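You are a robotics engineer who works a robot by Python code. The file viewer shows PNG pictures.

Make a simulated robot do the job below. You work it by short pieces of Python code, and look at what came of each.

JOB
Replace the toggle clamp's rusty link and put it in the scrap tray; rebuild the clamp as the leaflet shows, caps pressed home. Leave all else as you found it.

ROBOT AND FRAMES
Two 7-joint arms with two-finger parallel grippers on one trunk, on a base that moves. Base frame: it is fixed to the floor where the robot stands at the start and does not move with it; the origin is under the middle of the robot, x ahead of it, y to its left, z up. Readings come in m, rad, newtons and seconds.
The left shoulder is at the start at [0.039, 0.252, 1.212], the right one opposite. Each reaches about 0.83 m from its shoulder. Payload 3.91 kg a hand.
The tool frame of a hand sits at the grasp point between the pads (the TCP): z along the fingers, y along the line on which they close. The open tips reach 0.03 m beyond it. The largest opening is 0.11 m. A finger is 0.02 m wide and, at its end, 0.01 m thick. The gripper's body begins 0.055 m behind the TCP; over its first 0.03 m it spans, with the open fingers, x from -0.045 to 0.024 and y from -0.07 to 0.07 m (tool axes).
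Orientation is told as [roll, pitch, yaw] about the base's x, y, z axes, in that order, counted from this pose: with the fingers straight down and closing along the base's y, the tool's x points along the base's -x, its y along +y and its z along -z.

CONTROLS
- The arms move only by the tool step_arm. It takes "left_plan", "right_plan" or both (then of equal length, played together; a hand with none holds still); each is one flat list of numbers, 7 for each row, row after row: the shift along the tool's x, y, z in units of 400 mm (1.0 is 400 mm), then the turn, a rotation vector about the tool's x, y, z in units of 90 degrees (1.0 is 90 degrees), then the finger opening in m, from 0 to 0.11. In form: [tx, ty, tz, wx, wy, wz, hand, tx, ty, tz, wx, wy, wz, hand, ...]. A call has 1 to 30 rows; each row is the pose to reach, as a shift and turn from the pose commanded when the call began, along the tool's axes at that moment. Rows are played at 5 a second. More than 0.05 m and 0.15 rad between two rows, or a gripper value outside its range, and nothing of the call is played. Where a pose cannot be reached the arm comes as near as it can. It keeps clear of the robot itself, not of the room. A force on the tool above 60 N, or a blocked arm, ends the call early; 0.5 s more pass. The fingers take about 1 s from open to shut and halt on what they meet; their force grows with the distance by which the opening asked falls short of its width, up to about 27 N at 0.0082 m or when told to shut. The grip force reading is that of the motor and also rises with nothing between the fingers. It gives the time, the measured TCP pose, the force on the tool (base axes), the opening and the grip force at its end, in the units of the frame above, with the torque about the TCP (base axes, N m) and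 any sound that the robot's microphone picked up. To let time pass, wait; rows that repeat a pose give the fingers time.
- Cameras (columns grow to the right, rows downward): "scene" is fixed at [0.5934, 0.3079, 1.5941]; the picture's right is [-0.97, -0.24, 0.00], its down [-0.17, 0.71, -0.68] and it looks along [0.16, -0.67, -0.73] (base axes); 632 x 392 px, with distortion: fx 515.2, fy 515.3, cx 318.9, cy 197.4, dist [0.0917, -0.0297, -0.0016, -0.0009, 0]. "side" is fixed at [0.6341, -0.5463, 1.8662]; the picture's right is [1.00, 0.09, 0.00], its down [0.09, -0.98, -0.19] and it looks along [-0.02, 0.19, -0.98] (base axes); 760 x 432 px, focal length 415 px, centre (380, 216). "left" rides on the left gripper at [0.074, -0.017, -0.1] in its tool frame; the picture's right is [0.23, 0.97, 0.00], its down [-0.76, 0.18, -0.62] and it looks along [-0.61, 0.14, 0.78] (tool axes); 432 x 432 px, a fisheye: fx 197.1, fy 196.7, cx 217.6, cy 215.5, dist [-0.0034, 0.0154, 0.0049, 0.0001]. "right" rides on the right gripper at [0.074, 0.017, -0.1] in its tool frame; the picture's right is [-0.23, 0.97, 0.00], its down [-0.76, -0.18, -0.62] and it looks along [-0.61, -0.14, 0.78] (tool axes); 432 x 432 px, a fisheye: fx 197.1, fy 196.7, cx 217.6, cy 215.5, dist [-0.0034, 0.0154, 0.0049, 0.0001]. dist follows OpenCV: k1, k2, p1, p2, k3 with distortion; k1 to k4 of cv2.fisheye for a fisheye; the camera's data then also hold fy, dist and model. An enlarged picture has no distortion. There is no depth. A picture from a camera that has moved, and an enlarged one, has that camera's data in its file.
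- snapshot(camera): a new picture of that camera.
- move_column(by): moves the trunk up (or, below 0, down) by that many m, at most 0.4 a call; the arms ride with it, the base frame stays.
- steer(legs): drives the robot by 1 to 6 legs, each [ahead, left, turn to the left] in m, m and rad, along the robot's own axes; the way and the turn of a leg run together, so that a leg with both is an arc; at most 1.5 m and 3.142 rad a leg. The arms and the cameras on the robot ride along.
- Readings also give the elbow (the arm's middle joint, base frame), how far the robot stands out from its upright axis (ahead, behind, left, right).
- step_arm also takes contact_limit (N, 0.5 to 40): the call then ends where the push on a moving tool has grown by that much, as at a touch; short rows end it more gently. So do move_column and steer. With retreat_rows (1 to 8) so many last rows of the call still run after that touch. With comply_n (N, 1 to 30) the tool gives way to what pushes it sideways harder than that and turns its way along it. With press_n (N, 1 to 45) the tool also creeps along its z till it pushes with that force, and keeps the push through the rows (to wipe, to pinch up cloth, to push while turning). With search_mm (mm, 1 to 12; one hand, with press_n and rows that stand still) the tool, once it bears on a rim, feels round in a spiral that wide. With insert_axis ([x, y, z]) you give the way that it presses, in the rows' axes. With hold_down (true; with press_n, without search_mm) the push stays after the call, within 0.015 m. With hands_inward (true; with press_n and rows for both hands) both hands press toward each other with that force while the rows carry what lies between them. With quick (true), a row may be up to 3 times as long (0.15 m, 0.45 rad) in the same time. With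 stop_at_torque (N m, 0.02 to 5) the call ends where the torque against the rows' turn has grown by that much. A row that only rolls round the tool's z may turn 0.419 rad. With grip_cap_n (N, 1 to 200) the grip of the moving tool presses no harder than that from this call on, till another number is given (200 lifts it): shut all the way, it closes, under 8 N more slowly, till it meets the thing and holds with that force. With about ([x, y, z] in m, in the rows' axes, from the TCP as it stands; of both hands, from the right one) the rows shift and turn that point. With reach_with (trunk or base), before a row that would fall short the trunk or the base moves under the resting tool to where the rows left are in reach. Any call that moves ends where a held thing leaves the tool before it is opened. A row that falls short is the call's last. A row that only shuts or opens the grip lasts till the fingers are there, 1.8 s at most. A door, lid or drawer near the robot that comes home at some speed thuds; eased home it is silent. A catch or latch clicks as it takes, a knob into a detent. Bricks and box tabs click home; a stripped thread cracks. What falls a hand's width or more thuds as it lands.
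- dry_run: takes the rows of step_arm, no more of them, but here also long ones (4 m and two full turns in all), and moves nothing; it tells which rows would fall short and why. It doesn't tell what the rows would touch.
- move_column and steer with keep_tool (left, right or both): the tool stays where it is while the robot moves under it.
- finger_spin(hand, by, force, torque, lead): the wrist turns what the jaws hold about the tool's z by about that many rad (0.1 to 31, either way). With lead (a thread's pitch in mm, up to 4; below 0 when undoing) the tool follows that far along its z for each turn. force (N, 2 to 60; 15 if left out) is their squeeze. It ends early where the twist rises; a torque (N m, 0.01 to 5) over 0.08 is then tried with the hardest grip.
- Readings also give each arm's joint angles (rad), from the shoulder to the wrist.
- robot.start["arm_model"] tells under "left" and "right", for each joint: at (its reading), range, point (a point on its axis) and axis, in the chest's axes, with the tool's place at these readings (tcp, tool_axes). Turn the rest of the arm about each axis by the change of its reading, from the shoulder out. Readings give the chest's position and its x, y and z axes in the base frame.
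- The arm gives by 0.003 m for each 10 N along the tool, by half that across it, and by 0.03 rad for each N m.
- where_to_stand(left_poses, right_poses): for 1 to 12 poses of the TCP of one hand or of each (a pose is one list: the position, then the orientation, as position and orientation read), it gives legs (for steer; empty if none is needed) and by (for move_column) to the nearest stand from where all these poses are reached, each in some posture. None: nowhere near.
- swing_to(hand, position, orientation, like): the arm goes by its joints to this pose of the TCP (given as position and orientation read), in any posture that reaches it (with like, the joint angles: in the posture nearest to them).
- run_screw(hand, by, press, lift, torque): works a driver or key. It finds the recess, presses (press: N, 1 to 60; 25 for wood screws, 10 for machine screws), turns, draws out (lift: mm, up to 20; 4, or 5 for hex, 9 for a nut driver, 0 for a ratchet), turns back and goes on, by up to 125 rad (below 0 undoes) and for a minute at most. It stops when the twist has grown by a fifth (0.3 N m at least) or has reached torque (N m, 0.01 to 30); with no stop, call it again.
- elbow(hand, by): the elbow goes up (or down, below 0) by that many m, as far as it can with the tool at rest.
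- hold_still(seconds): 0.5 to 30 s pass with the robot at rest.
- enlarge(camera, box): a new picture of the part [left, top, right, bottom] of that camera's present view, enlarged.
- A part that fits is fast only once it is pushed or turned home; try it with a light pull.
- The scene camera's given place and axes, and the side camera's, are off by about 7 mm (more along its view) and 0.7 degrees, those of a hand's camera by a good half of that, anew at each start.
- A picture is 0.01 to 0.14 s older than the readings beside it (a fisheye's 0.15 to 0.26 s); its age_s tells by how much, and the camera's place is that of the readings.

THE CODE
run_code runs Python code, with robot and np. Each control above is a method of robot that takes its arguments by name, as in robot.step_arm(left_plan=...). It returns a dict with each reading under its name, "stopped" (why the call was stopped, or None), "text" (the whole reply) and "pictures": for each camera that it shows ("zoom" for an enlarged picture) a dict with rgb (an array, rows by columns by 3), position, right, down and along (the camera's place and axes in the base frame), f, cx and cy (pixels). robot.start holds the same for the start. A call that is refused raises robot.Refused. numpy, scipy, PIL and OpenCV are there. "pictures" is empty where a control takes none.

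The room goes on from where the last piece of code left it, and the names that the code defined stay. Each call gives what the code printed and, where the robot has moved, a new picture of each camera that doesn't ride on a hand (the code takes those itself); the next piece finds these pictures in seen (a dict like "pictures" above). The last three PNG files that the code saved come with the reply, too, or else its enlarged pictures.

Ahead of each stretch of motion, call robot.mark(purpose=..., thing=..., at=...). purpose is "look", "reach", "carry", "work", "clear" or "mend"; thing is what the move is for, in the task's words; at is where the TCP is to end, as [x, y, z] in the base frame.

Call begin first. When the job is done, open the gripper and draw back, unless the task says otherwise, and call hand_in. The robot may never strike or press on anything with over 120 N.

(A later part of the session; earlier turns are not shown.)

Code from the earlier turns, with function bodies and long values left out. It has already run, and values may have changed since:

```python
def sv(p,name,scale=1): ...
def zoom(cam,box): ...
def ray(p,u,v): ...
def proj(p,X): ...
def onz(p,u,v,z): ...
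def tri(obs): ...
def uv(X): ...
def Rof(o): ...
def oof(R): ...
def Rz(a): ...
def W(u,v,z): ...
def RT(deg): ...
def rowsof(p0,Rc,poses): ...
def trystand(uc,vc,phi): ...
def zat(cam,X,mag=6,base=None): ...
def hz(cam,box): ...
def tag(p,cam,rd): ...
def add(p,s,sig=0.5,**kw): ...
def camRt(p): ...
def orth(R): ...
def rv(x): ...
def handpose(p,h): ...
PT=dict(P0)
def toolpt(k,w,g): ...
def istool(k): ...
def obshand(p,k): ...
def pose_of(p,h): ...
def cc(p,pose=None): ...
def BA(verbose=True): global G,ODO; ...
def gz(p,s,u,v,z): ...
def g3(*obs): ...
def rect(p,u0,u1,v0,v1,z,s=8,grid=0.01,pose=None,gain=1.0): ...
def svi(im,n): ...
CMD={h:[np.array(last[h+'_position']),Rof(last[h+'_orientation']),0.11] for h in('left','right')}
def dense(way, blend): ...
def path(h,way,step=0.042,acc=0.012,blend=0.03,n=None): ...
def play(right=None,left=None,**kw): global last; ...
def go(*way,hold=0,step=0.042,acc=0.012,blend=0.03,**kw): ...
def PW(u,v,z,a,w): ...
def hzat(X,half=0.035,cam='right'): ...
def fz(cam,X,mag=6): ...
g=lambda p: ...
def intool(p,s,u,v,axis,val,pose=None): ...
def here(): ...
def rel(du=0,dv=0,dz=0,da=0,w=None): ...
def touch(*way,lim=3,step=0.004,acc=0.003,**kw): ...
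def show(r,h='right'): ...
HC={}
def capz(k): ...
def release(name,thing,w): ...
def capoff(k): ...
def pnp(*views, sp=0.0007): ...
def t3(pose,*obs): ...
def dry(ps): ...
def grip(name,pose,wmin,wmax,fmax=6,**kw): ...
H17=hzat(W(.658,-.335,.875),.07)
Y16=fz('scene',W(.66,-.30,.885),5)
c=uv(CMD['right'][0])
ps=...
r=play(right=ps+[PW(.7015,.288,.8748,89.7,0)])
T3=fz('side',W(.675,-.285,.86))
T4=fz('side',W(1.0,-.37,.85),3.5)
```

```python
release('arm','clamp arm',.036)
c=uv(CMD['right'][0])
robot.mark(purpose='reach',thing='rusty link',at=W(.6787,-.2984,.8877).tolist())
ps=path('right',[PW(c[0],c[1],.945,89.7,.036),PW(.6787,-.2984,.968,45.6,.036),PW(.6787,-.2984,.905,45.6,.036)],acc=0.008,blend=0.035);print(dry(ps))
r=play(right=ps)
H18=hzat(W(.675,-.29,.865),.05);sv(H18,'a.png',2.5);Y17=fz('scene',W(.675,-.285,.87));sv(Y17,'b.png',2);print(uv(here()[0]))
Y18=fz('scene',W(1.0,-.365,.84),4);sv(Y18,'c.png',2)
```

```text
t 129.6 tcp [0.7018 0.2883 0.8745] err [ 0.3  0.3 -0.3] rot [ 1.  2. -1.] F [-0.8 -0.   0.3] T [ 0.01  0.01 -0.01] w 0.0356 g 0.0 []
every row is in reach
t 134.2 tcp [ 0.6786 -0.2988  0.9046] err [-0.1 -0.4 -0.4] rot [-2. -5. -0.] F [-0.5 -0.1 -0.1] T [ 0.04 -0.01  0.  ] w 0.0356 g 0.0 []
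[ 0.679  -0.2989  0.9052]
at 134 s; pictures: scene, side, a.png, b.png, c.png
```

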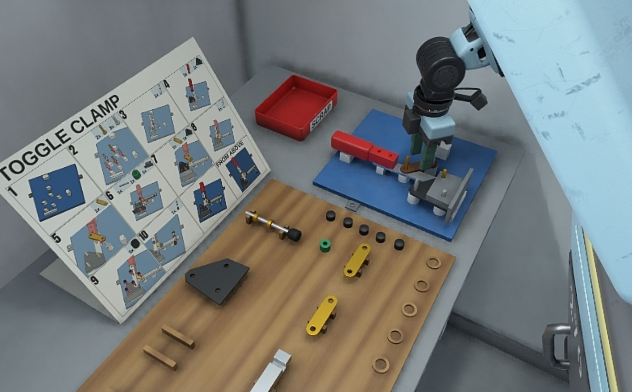

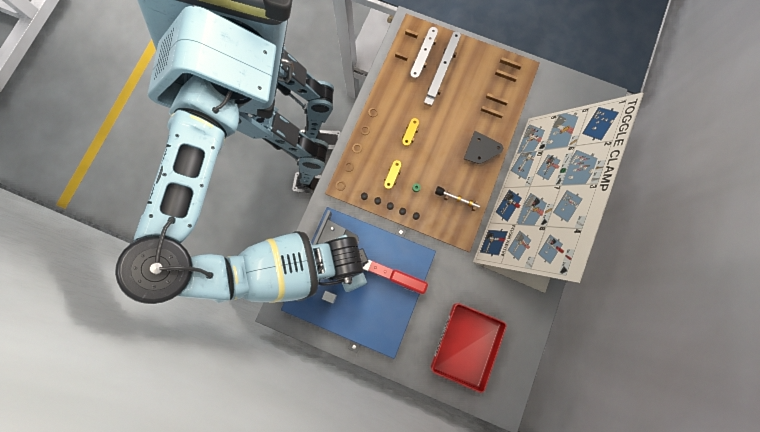

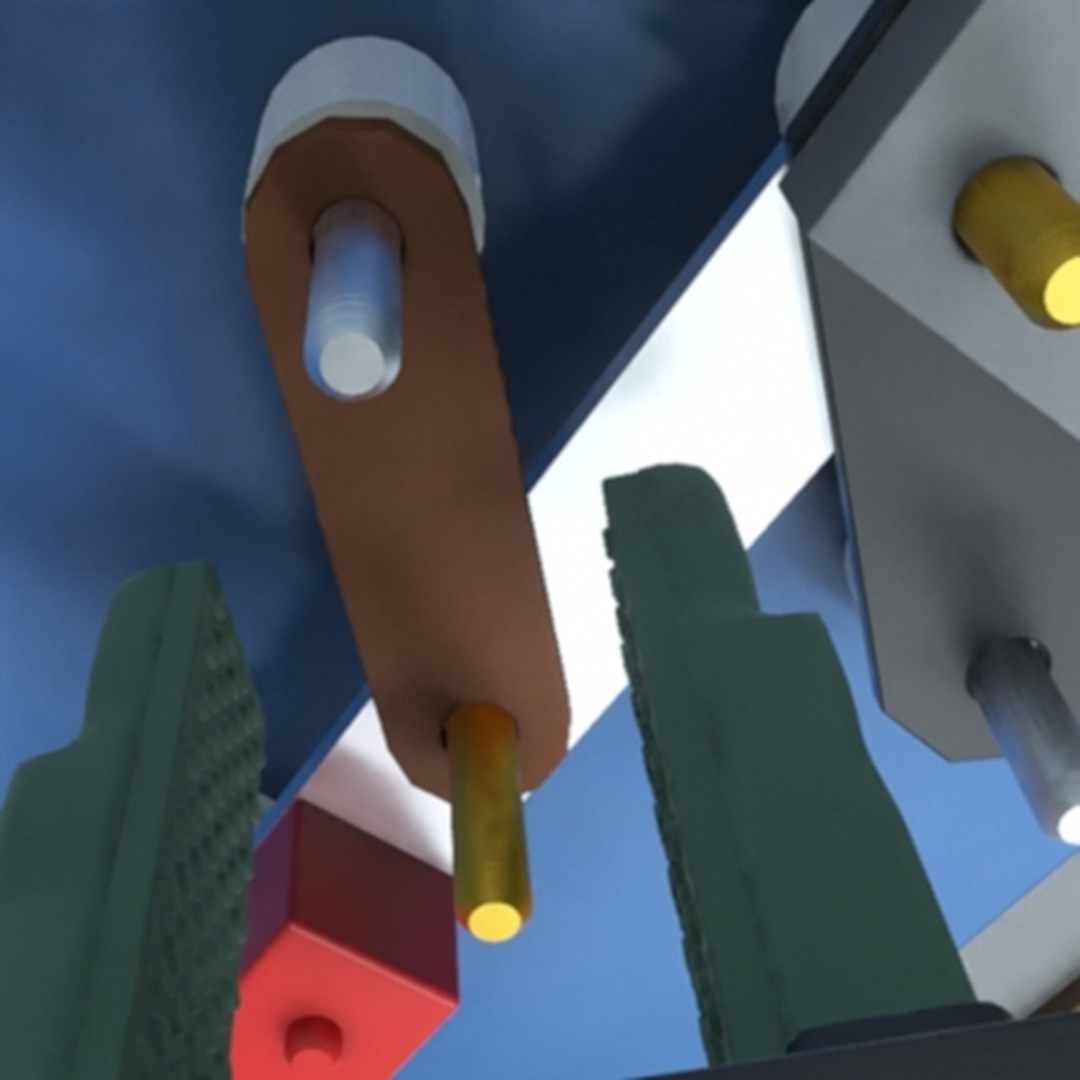

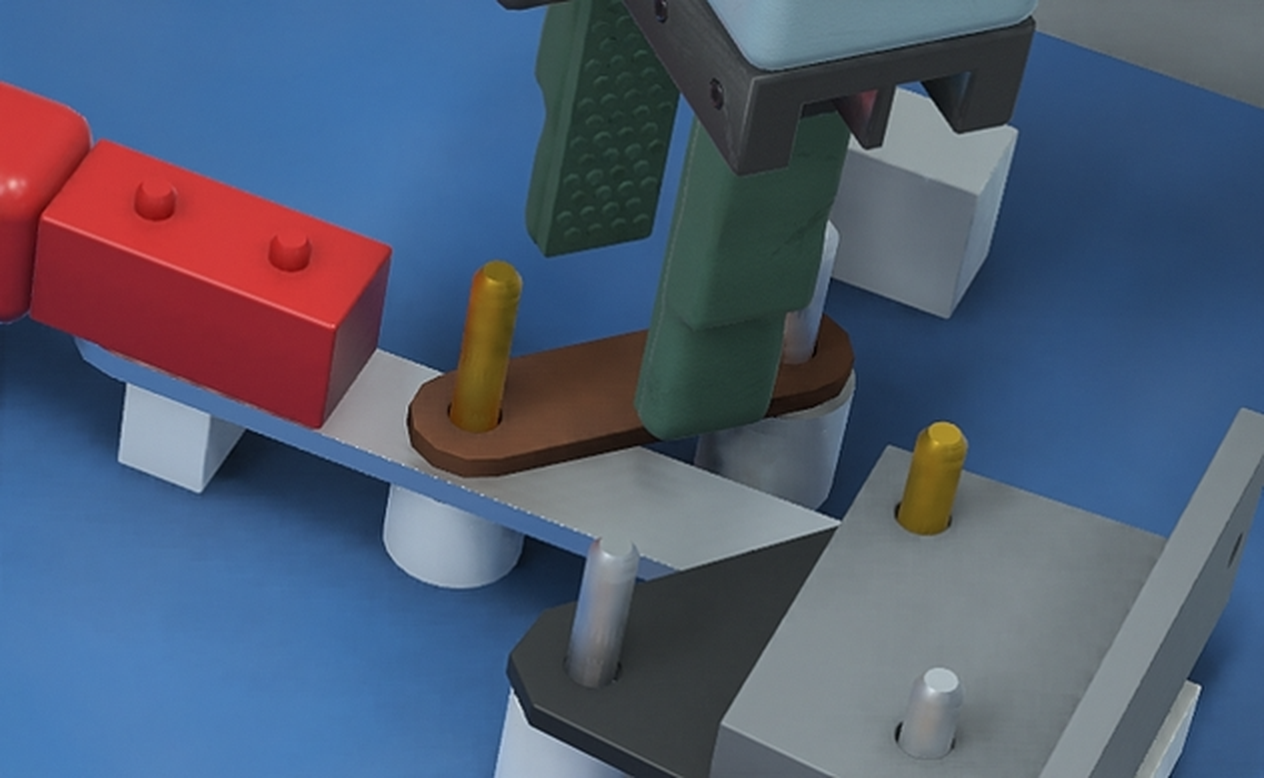

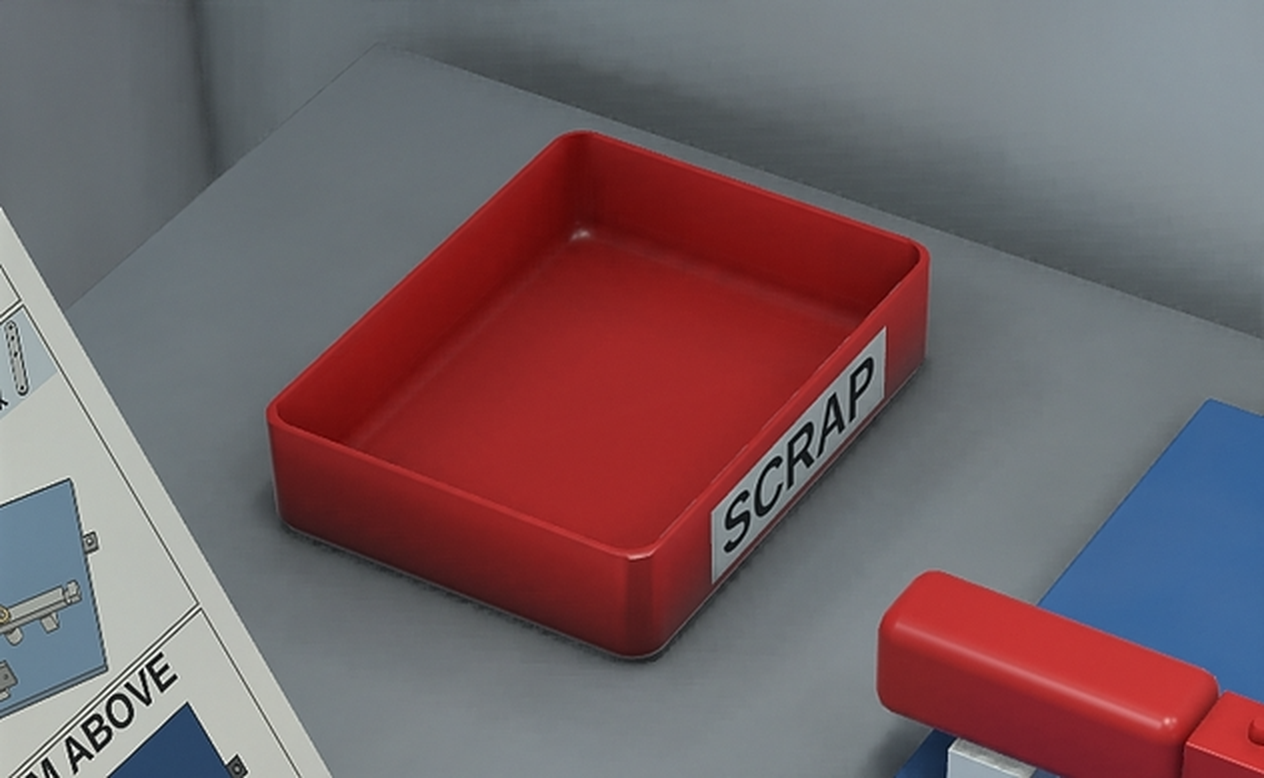

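```python
for (a,b),(x,y) in [((712,512),(169,257)),((711,585),(152,259)),((578,237),(618,748)),((640,554),(189,135))]:
    q=proj(cc(T4),W(.9+x/4000,-.25-y/4000,.855));print(g3((Y18,2,a,b),(T4,1,*q)))
ps_=pnp((H18,2.5,dict(tE=(352,365),tD=(494,922))))
X,res=t3(ps_,(H18,2.5,481,737),(Y17,2,475,415));print('hole D',uv(X),res)
if grip('rust',PW(.6787,-.2983,.8876,45.5,.036),.02,.0235):
    robot.mark(purpose='work',thing='rusty link',at=W(.6787,-.2984,.931).tolist())
    touch(rel(0,0,43),lim=8,step=0.005)
HC['rust']=hzat(W(.675,-.285,.895),.05);sv(HC['rust'],'a.png',2);Y19=fz('scene',W(.675,-.285,.87));sv(Y19,'b.png',1.6)
```

```text
(array([ 0.9428, -0.3142,  0.8517]), array([0., 0.]))
(array([ 0.9431, -0.314 ,  0.8255]), array([0.0001, 0.0001]))
(array([ 1.0639, -0.4398,  0.824 ]), array([0.0007, 0.0007]))
(array([ 0.9473, -0.2837,  0.8564]), array([0.0003, 0.0003]))
pnp [ 0.6788 -0.2978  0.9082] vs cmd [0.1 0.6 3.2] [-2.  -5.4  0.4] res [ 3.4 -1.  -6.1  2. ]
hole D [ 0.6985 -0.2769  0.8595] [0.16 0.16]
t 135.2 tcp [ 0.678  -0.2988  0.8864] err [-0.7 -0.5 -1.2] rot [ 0. -7.  6.] F [-0.3 -0.6  0.6] T [-0.    0.01 -0.03] w 0.0356 g 0.1 []
t 135.8 tcp [ 0.678  -0.2988  0.8864] err [-0.7 -0.5 -1.2] rot [-2. -5. -4.] F [-0.8 -0.6  0.1] T [-0.01  0.03  0.  ] w 0.0218 g 27.3 []
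corr [0. 0. 0.] grip at [ 0.6787 -0.2988  0.8866]
t 138.1 tcp [ 0.6786 -0.2988  0.9309] err [-0.1 -0.5  0.3] rot [-2. -6. -2.] F [ 1.  -0.5 -0.5] T [-0.   -0.02 -0.01] w 0.0217 g 27.5 []
at 138 s; pictures: scene, side, a.png, b.png
```

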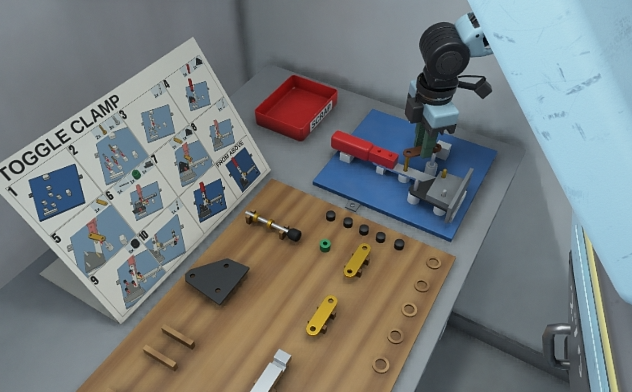

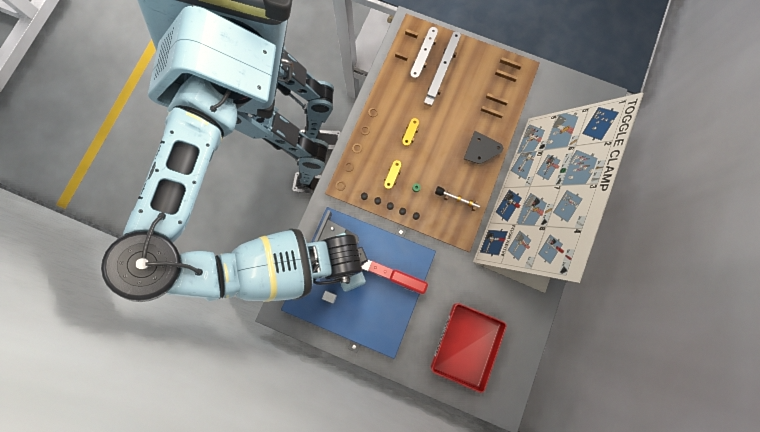

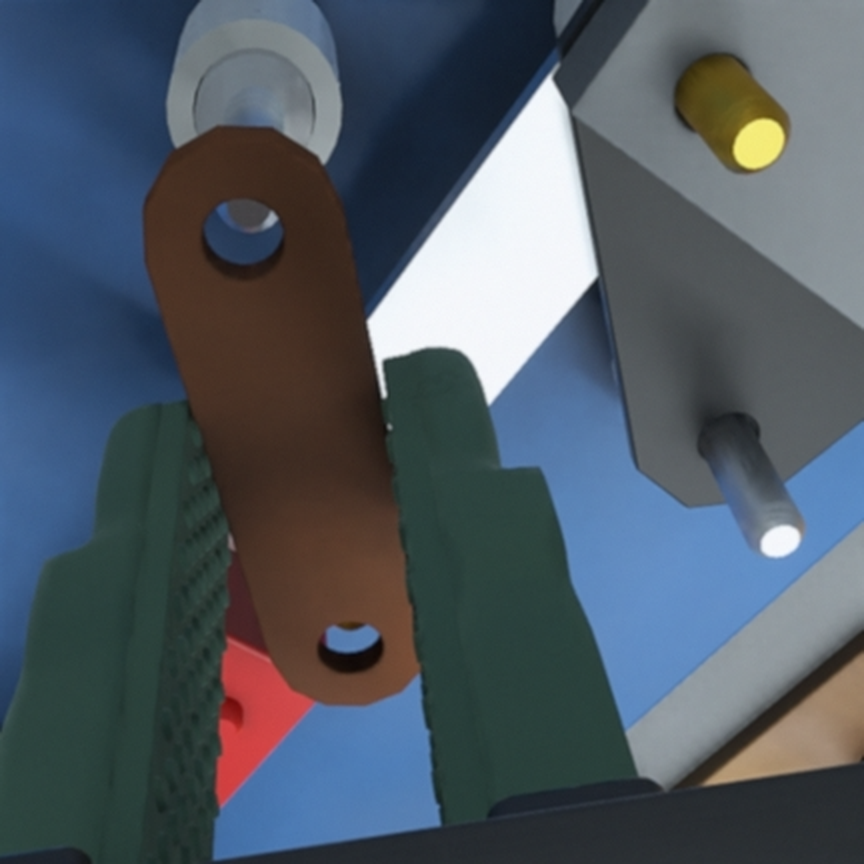

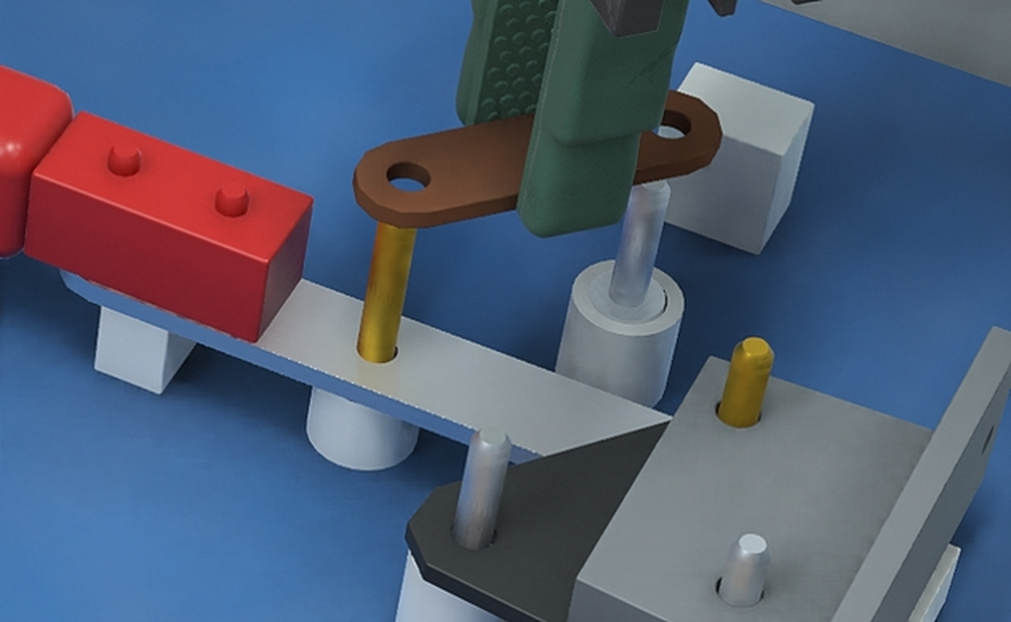

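```python
c=uv(CMD['right'][0])
for tilt in (13,17,22,27):
    Rt=rv(-np.radians(tilt)*W(.353,.935,0))@RT(69);zt=Rt[:,2]
    Pt=W(1.0,-.345,.8235+.026*np.sin(np.radians(tilt))+.001)-.032*zt
    ps=path('right',[PW(c[0]+.003,c[1],.958,46,0),(Pt+W(-.008,0,.085),Rt,0),(Pt,Rt,0)],acc=0.007,blend=0.035);d=dry(ps);print(tilt,uv(zt),len(ps),d)
    if 'every' in d: break
if 'every' in d and tilt<23:
    robot.mark(purpose='carry',thing='rusty link',at=Pt.tolist())
    r=play(right=ps);print(r['right_joint angles'],r['chest position'])
    sv(hzat(Pt+.03*zt,.07),'a.png',2);sv(fz('scene',W(1.0,-.365,.84),4),'b.png',1.6)
```

```text
13 [ 0.2103 -0.0794 -0.9744] 16 every row is in reach
t 141.8 tcp [ 0.9935 -0.3445  0.8621] err [ 0.3 -2.   0.6] rot [-2.  2.  0.] F [ 0.2 -0.6 -0.7] T [-0.04 -0.   -0.01] w 0.0217 g 27.2 []
[1.428, 0.834, -1.065, 0.435, 1.248, -1.145, -1.342] [0.3166, 0.043, 1.2171]
at 142 s; pictures: scene, side, a.png, b.png
```

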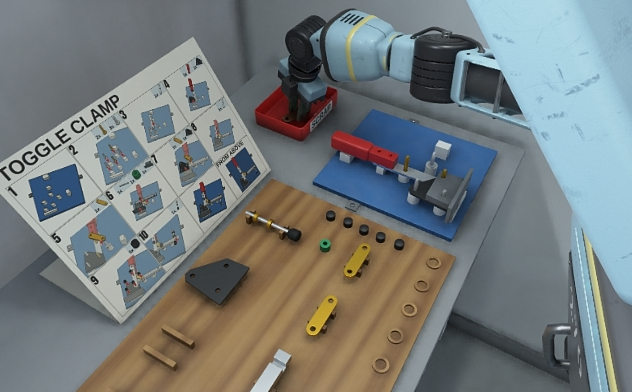

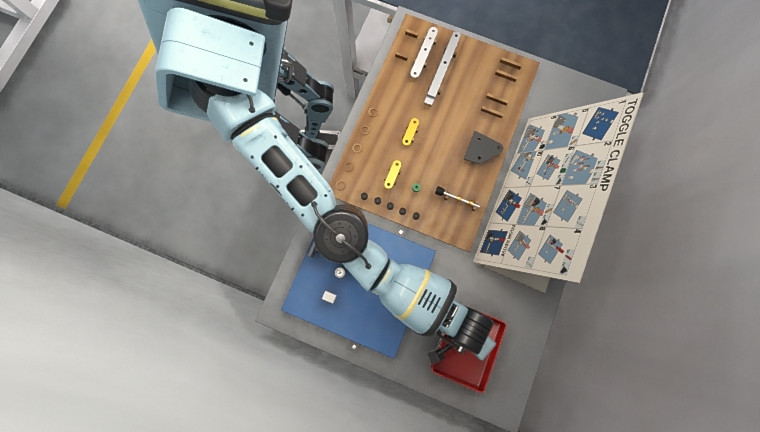

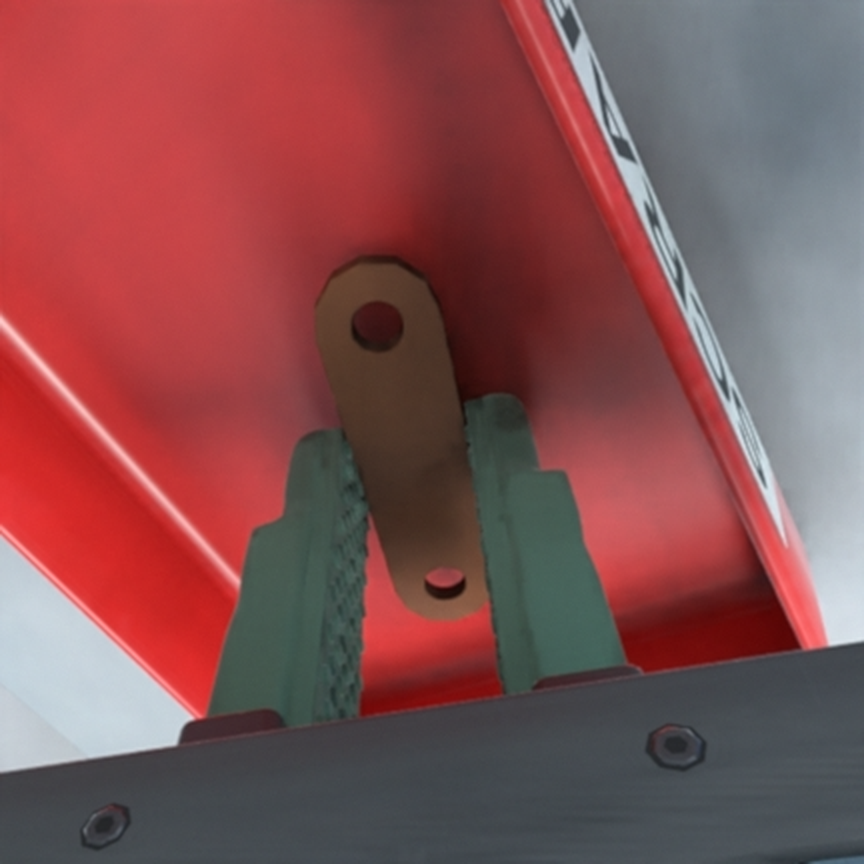

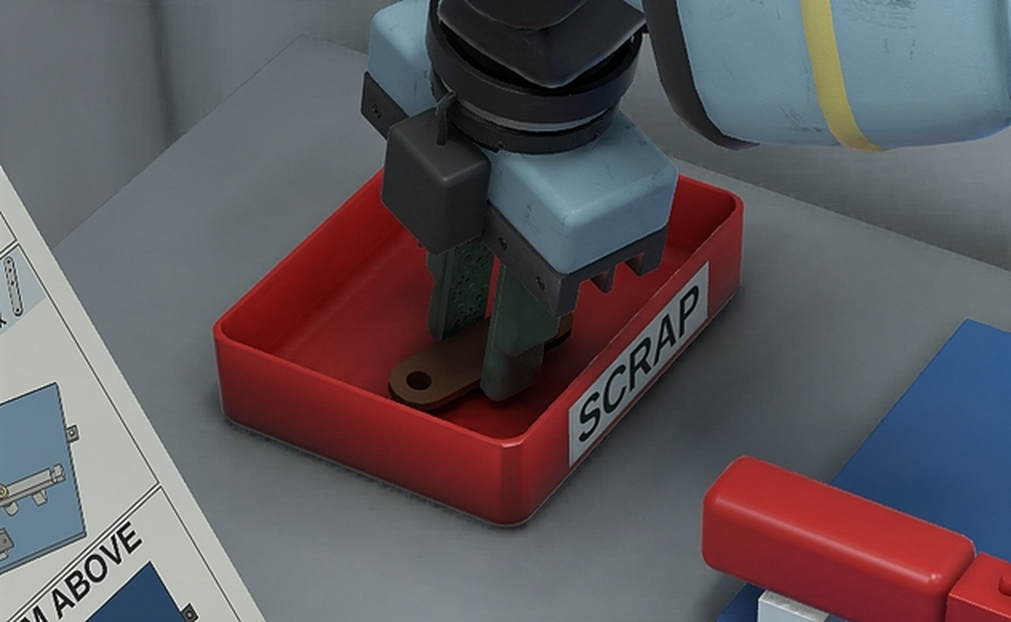

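```python
release('rust','rusty link',.032)
m=uv((PT['l1']+PT['l2'])/2);d=uv(PT['l1']-PT['l2']);ya=np.degrees(np.arctan2(d[1],d[0]));print(m,ya)
robot.mark(purpose='reach',thing='new link',at=W(m[0],m[1],.8727).tolist())
ps=path('right',[(Pt+W(-.012,0,.095),Rt,.032),PW(m[0],m[1],.945,ya,.036),PW(m[0],m[1],.892,ya,.036)],acc=0.008,blend=0.035);print(dry(ps))
r=play(right=ps+[ps[-1]])
H19=hzat(W(m[0],m[1],.85),.05);sv(H19,'a.png',2.5);sv(fz('scene',W(1.0,-.365,.84),4),'b.png',1.2);print(uv(here()[0]))
T5=fz('side',W(.675,-.285,.86));svi(rect(T5,.59,.77,-.34,-.22,.889,7),'c.png')
```

```text
t 142.3 tcp [ 0.9931 -0.3449  0.863 ] err [-0.1 -2.4  1.5] rot [-2.  2.  0.] F [0.7 0.2 0. ] T [ 0.02  0.02 -0.02] w 0.0317 g 0.2 []
[0.6862 0.0875 0.8444] 89.50523009211344
every row is in reach
t 146.9 tcp [0.6844 0.0871 0.8903] err [-1.8 -0.4 -1.7] rot [-0. -1. -6.] F [ 0.6 -0.6 -0.4] T [-0.   -0.03  0.  ] w 0.0346 g 0.0 []
[0.6846 0.0867 0.8912]
at 147 s; pictures: scene, side, a.png, b.png, c.png
```

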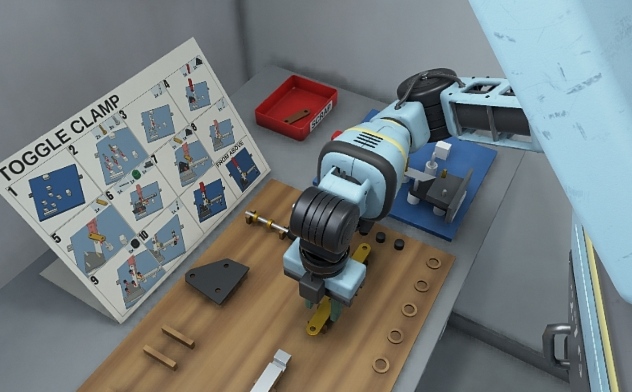

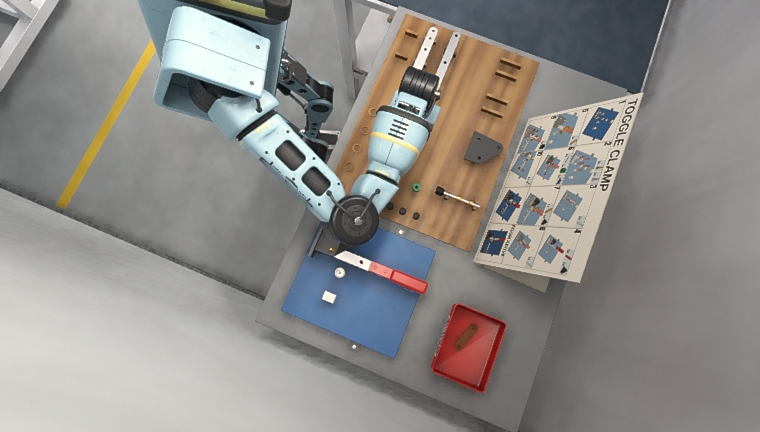

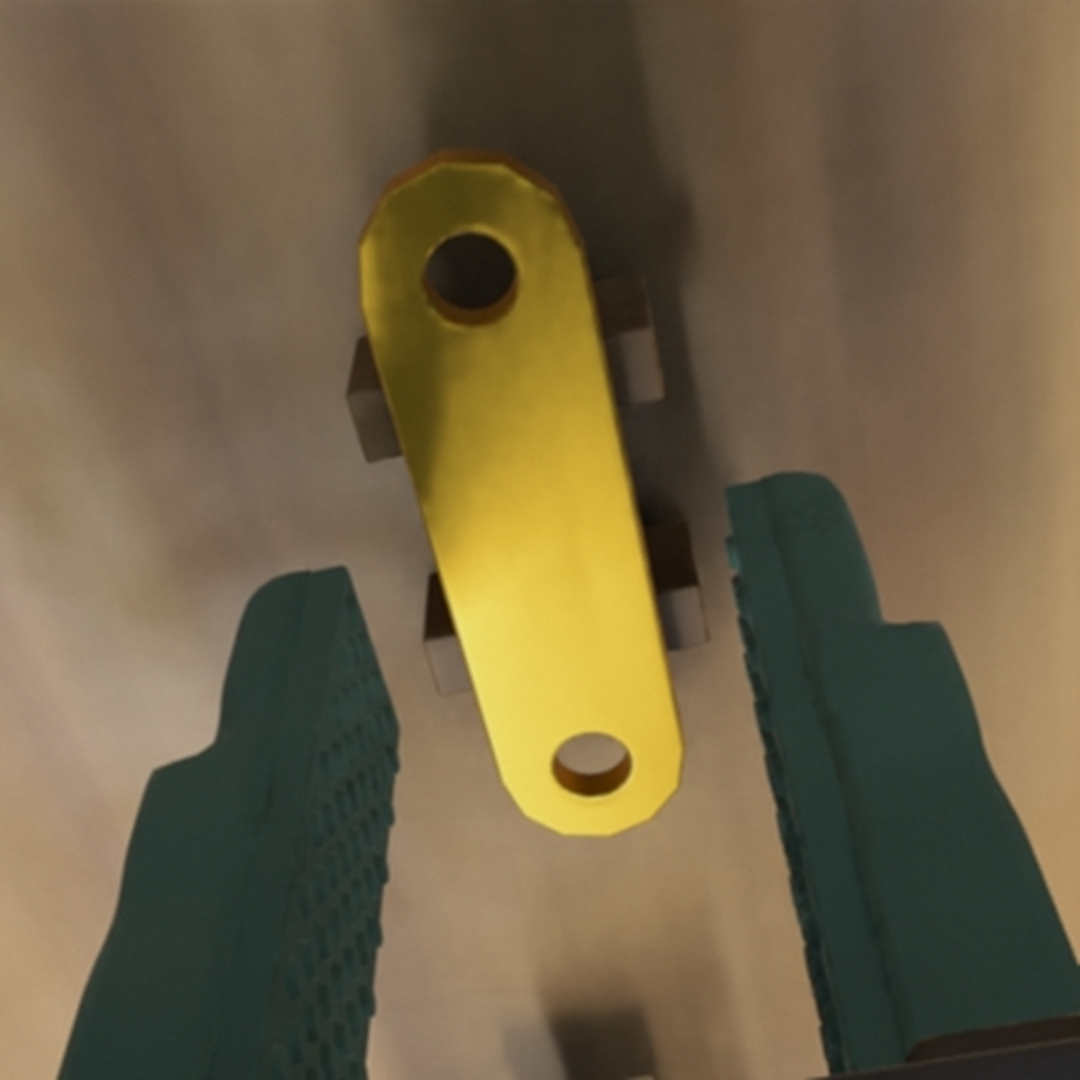

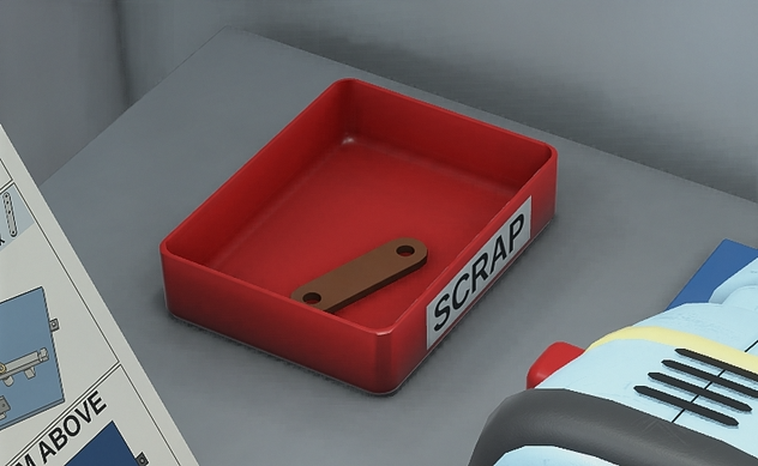

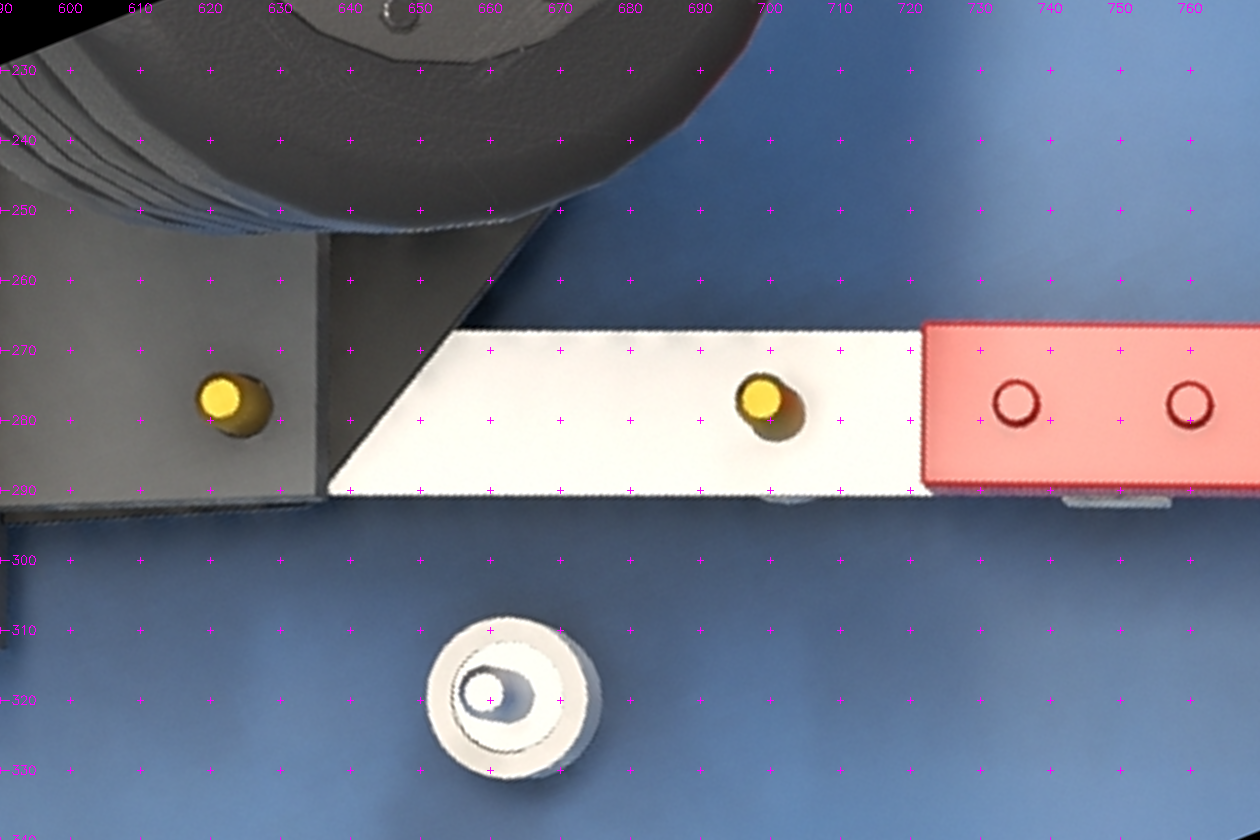

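```python
print(gz(H19,2.5,471,278,.8445),gz(H19,2.5,592,764,.8445))
PT['tE']=W(.6587,-.3187,.8866);PT['tD']=W(.6990,-.2772,.8917)
def linkhover(thing):
    c=uv(CMD['right'][0]);m=uv((PT['tE']+PT['tD'])/2);d=uv(PT['tD']-PT['tE']);a=np.degrees(np.arctan2(d[1],d[0]))
    ps=path('right',[(W(c[0],c[1],.945),CMD['right'][1],0),PW(m[0],m[1],.965,a,0),PW(m[0],m[1],.929,a,0)],acc=0.007,blend=0.035)
    play(right=ps+[ps[-1]]*2)
if grip('new',PW(m[0]+.0005,m[1],.873,ya+.2,.036),.02,.0235):
    robot.mark(purpose='carry',thing='new link',at=W(.6788,-.298,.8875).tolist())
    linkhover('new link')
H20=hzat(W(.675,-.285,.895),.05);sv(H20,'a.png',2.5);Y20=fz('scene',W(.675,-.285,.885));sv(Y20,'b.png',2)
```

```text
[0.6859 0.0582 0.8445] [0.6864 0.116  0.8445]
t 147.9 tcp [0.686  0.0869 0.8731] err [-0.7 -0.6  0.1] rot [-1.  0.  0.] F [-0.3 -0.3 -0.3] T [0.01 0.01 0.01] w 0.0346 g 0.0 []
t 148.6 tcp [0.6868 0.087  0.8722] err [-0.5 -0.5 -0.8] rot [-1.  0.  0.] F [0.7 0.2 0.4] T [0.01 0.02 0.  ] w 0.0217 g 27.2 []
corr [0.56 0.   0.  ] grip at [0.6866 0.0875 0.873 ]
t 152.7 tcp [ 0.6793 -0.2981  0.9285] err [ 0.5 -0.1 -0.5] rot [-6. -7. -0.] F [-0.4 -0.3 -0.3] T [ 0.    0.   -0.03] w 0.0216 g 27.1 []
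at 153 s; pictures: scene, side, a.png, b.png
```

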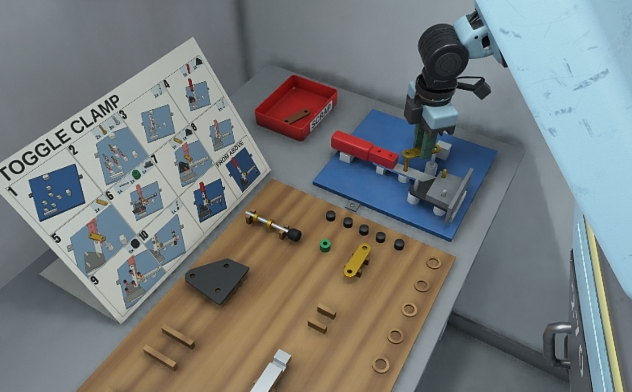

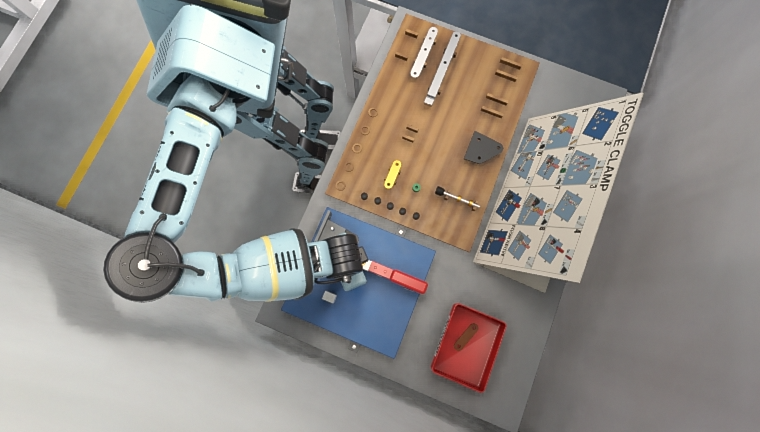

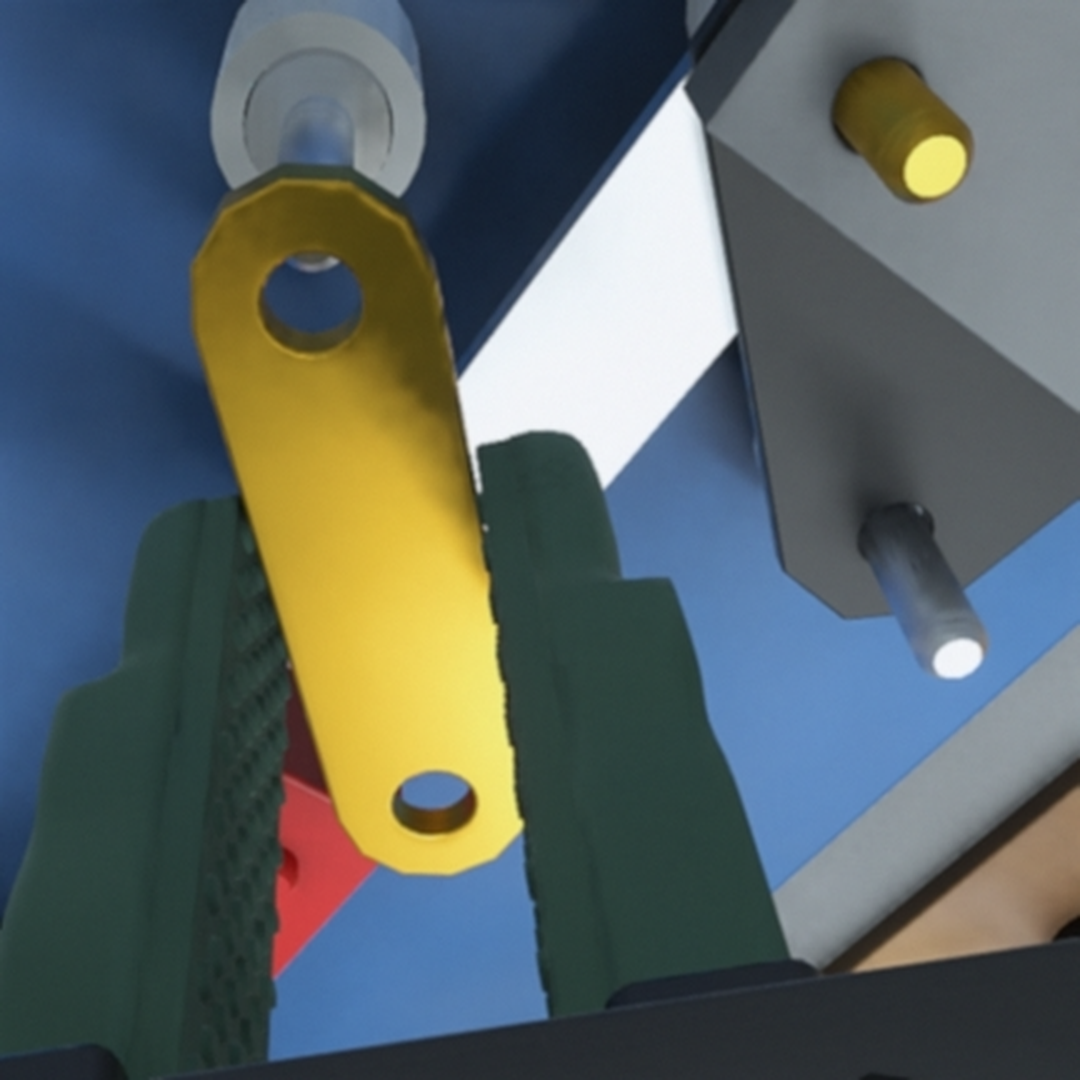

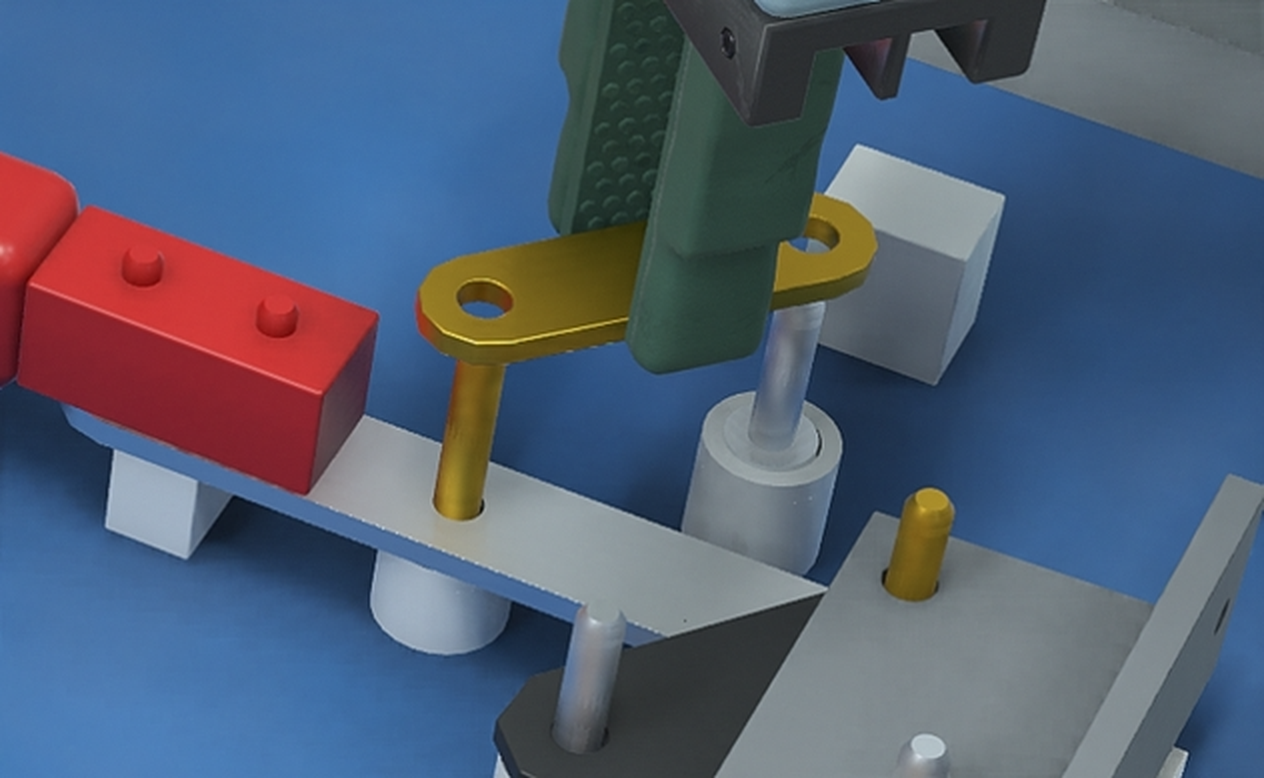

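```python
def holes(H,Y,refs,hs):
    ps_=pnp((H,2.5,refs));out=[]
    for n,a,b in hs:
        X,res=t3(ps_,(H,2.5,*a),(Y,2,*b));out.append(uv(PT[n]-X)*1000);print(n,uv(X),res,'need',out[-1].round(1),'tool',(ps_[1].T@(X-ps_[0])*1000).round(1))
    return ps_,np.array(out)
ps_,nd=holes(H20,Y20,dict(tC=(935,167),tB=(958,658)),[('tE',(311,303),(812,234)),('tD',(434,802),(485,298))])
```

```text
pnp [ 0.6788 -0.2977  0.9285] vs cmd [ 0.   0.3 -0.5] [-6.7 -6.5 -0.7] res [ 0.1  0.6  0.1 -1. ]
tE [ 0.6595 -0.3181  0.9003] [0.01 0.01] need [ -0.8  -0.6 -13.7] tool [28.1 -0.1 28.2]
tD [ 0.7    -0.2765  0.9003] [0.08 0.08] need [-1.  -0.7 -8.6] tool [-29.9  -0.2  28.2]
at 153 s; pictures: none, as the robot has not moved
```

```python
robot.mark(purpose='carry',thing='new link',at=W(.678,-.2986,.8877).tolist())
touch(rel(-.9,-.65,-2),rel(-.9,-.65,-41.2),lim=5,step=0.0045,acc=0.002)
sv(hzat(W(.675,-.29,.865),.05),'a.png',2);sv(fz('scene',W(.675,-.285,.87)),'b.png',2);print(uv(here()[0]))
```

```text
t 155.5 tcp [ 0.6781 -0.2981  0.8873] err [ 0.2  0.6 -0.5] rot [ 4. -2. -0.] F [ 0.1  0.9 -0.8] T [ 0.02 -0.01 -0.01] w 0.0216 g 27.3 []
[ 0.6782 -0.2986  0.8873]
at 156 s; pictures: scene, side, a.png, b.png
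```

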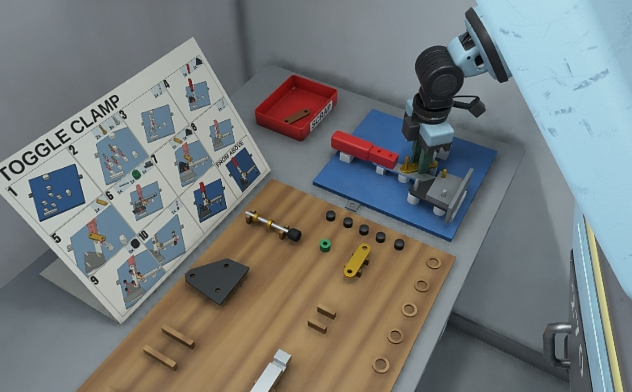

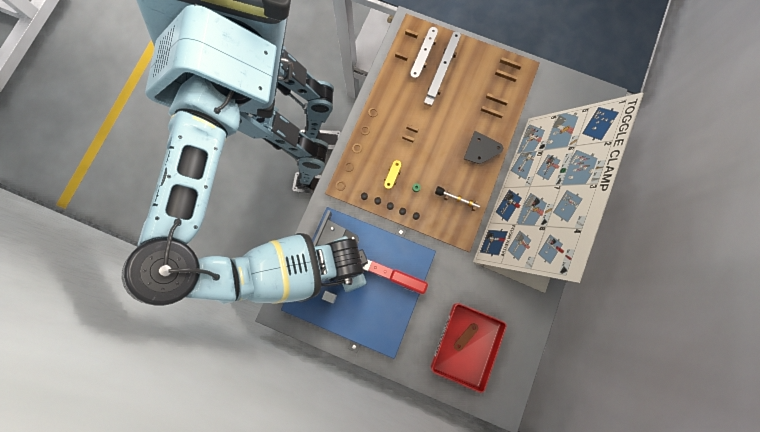

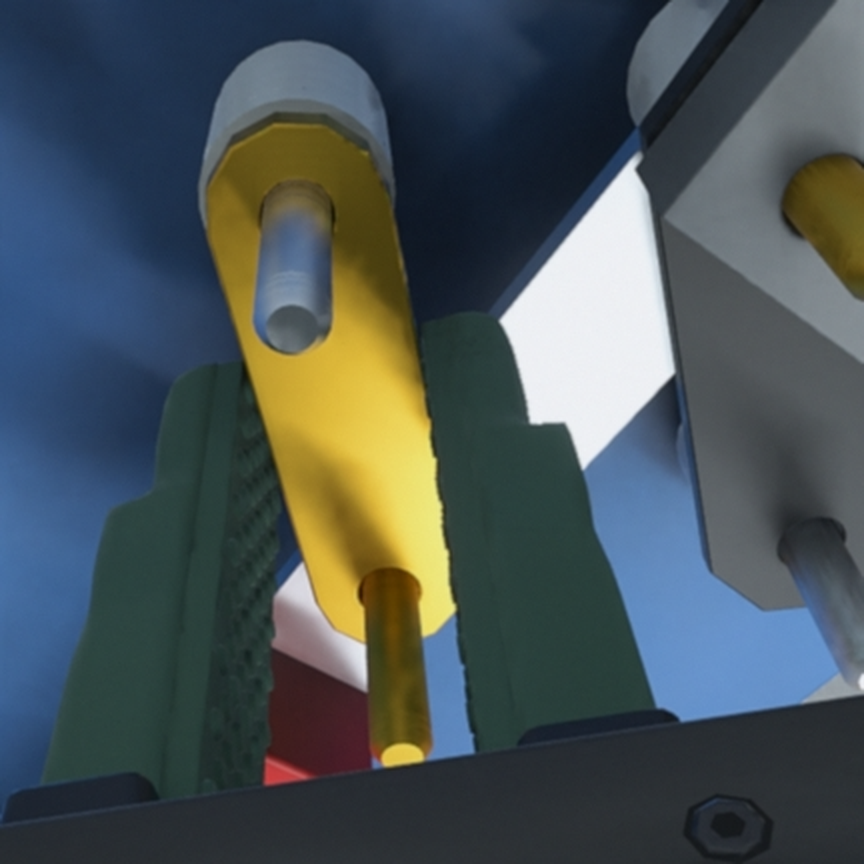

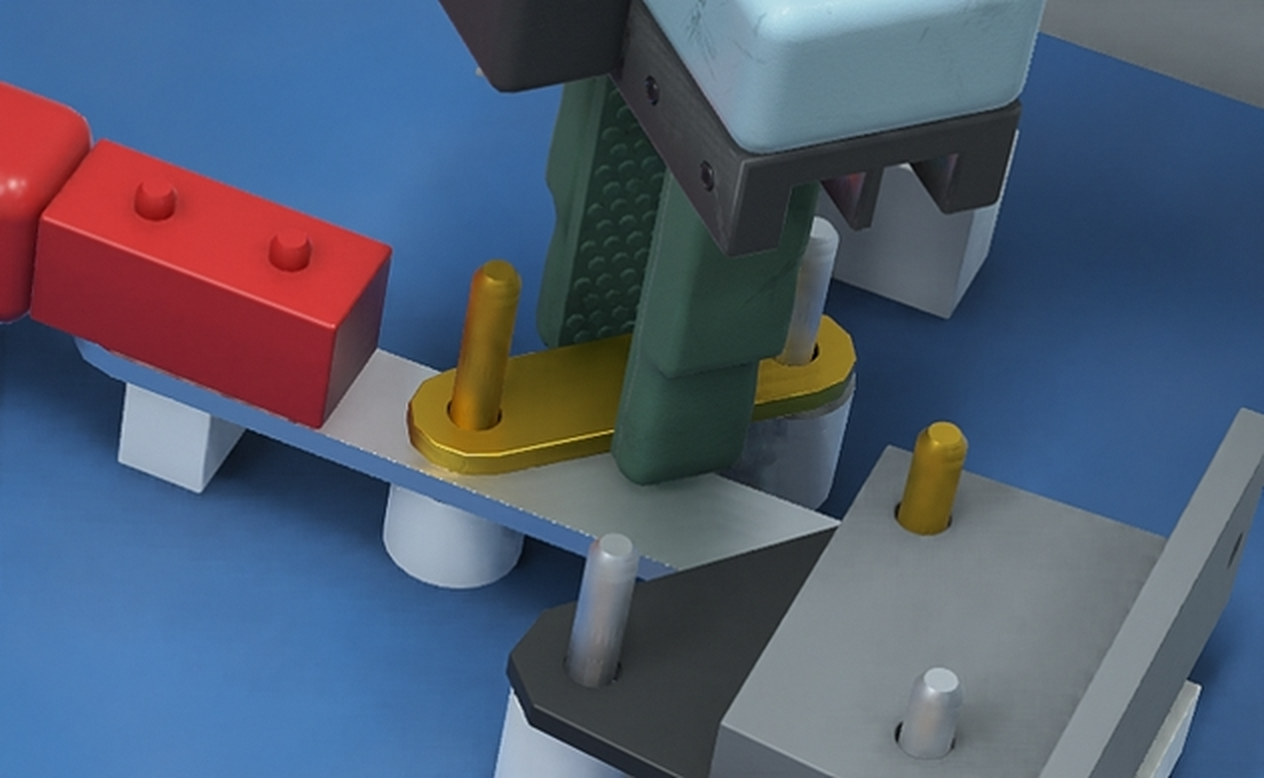

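```python
release('new','new link',.034)
c=uv(CMD['right'][0])
robot.mark(purpose='reach',thing='clamp arm',at=W(.7015,.2882,.875).tolist())
ps=path('right',[(W(c[0],c[1],.965),CMD['right'][1],.034),PW(.7015,.2882,.945,89.7,.037),PW(.7015,.2882,.875,89.7,.037)],acc=0.008,blend=0.03);print(dry(ps))
r=play(right=ps)
H21=hzat(W(.7015,.27,.85),.07);sv(H21,'a.png',2.5);print(uv(here()[0]))
T6=fz('side',W(.675,-.285,.86));svi(rect(T6,.59,.77,-.34,-.22,.8866,7),'c.png')
```

```text
t 156.1 tcp [ 0.6781 -0.2981  0.8872] err [ 0.2  0.6 -0.6] rot [ 4. -2. -0.] F [-0.5  0.4  0.8] T [-0.01  0.02  0.01] w 0.0336 g 0.1 []
every row is in reach
t 161.0 tcp [0.7007 0.2884 0.8742] err [-0.8  0.2 -0.8] rot [-2. -3. -2.] F [-0.8 -0.5  0. ] T [ 0.03 -0.    0.01] w 0.0368 g 0.0 []
[0.7009 0.2884 0.8743]
at 161 s; pictures: scene, side, a.png, c.png
```

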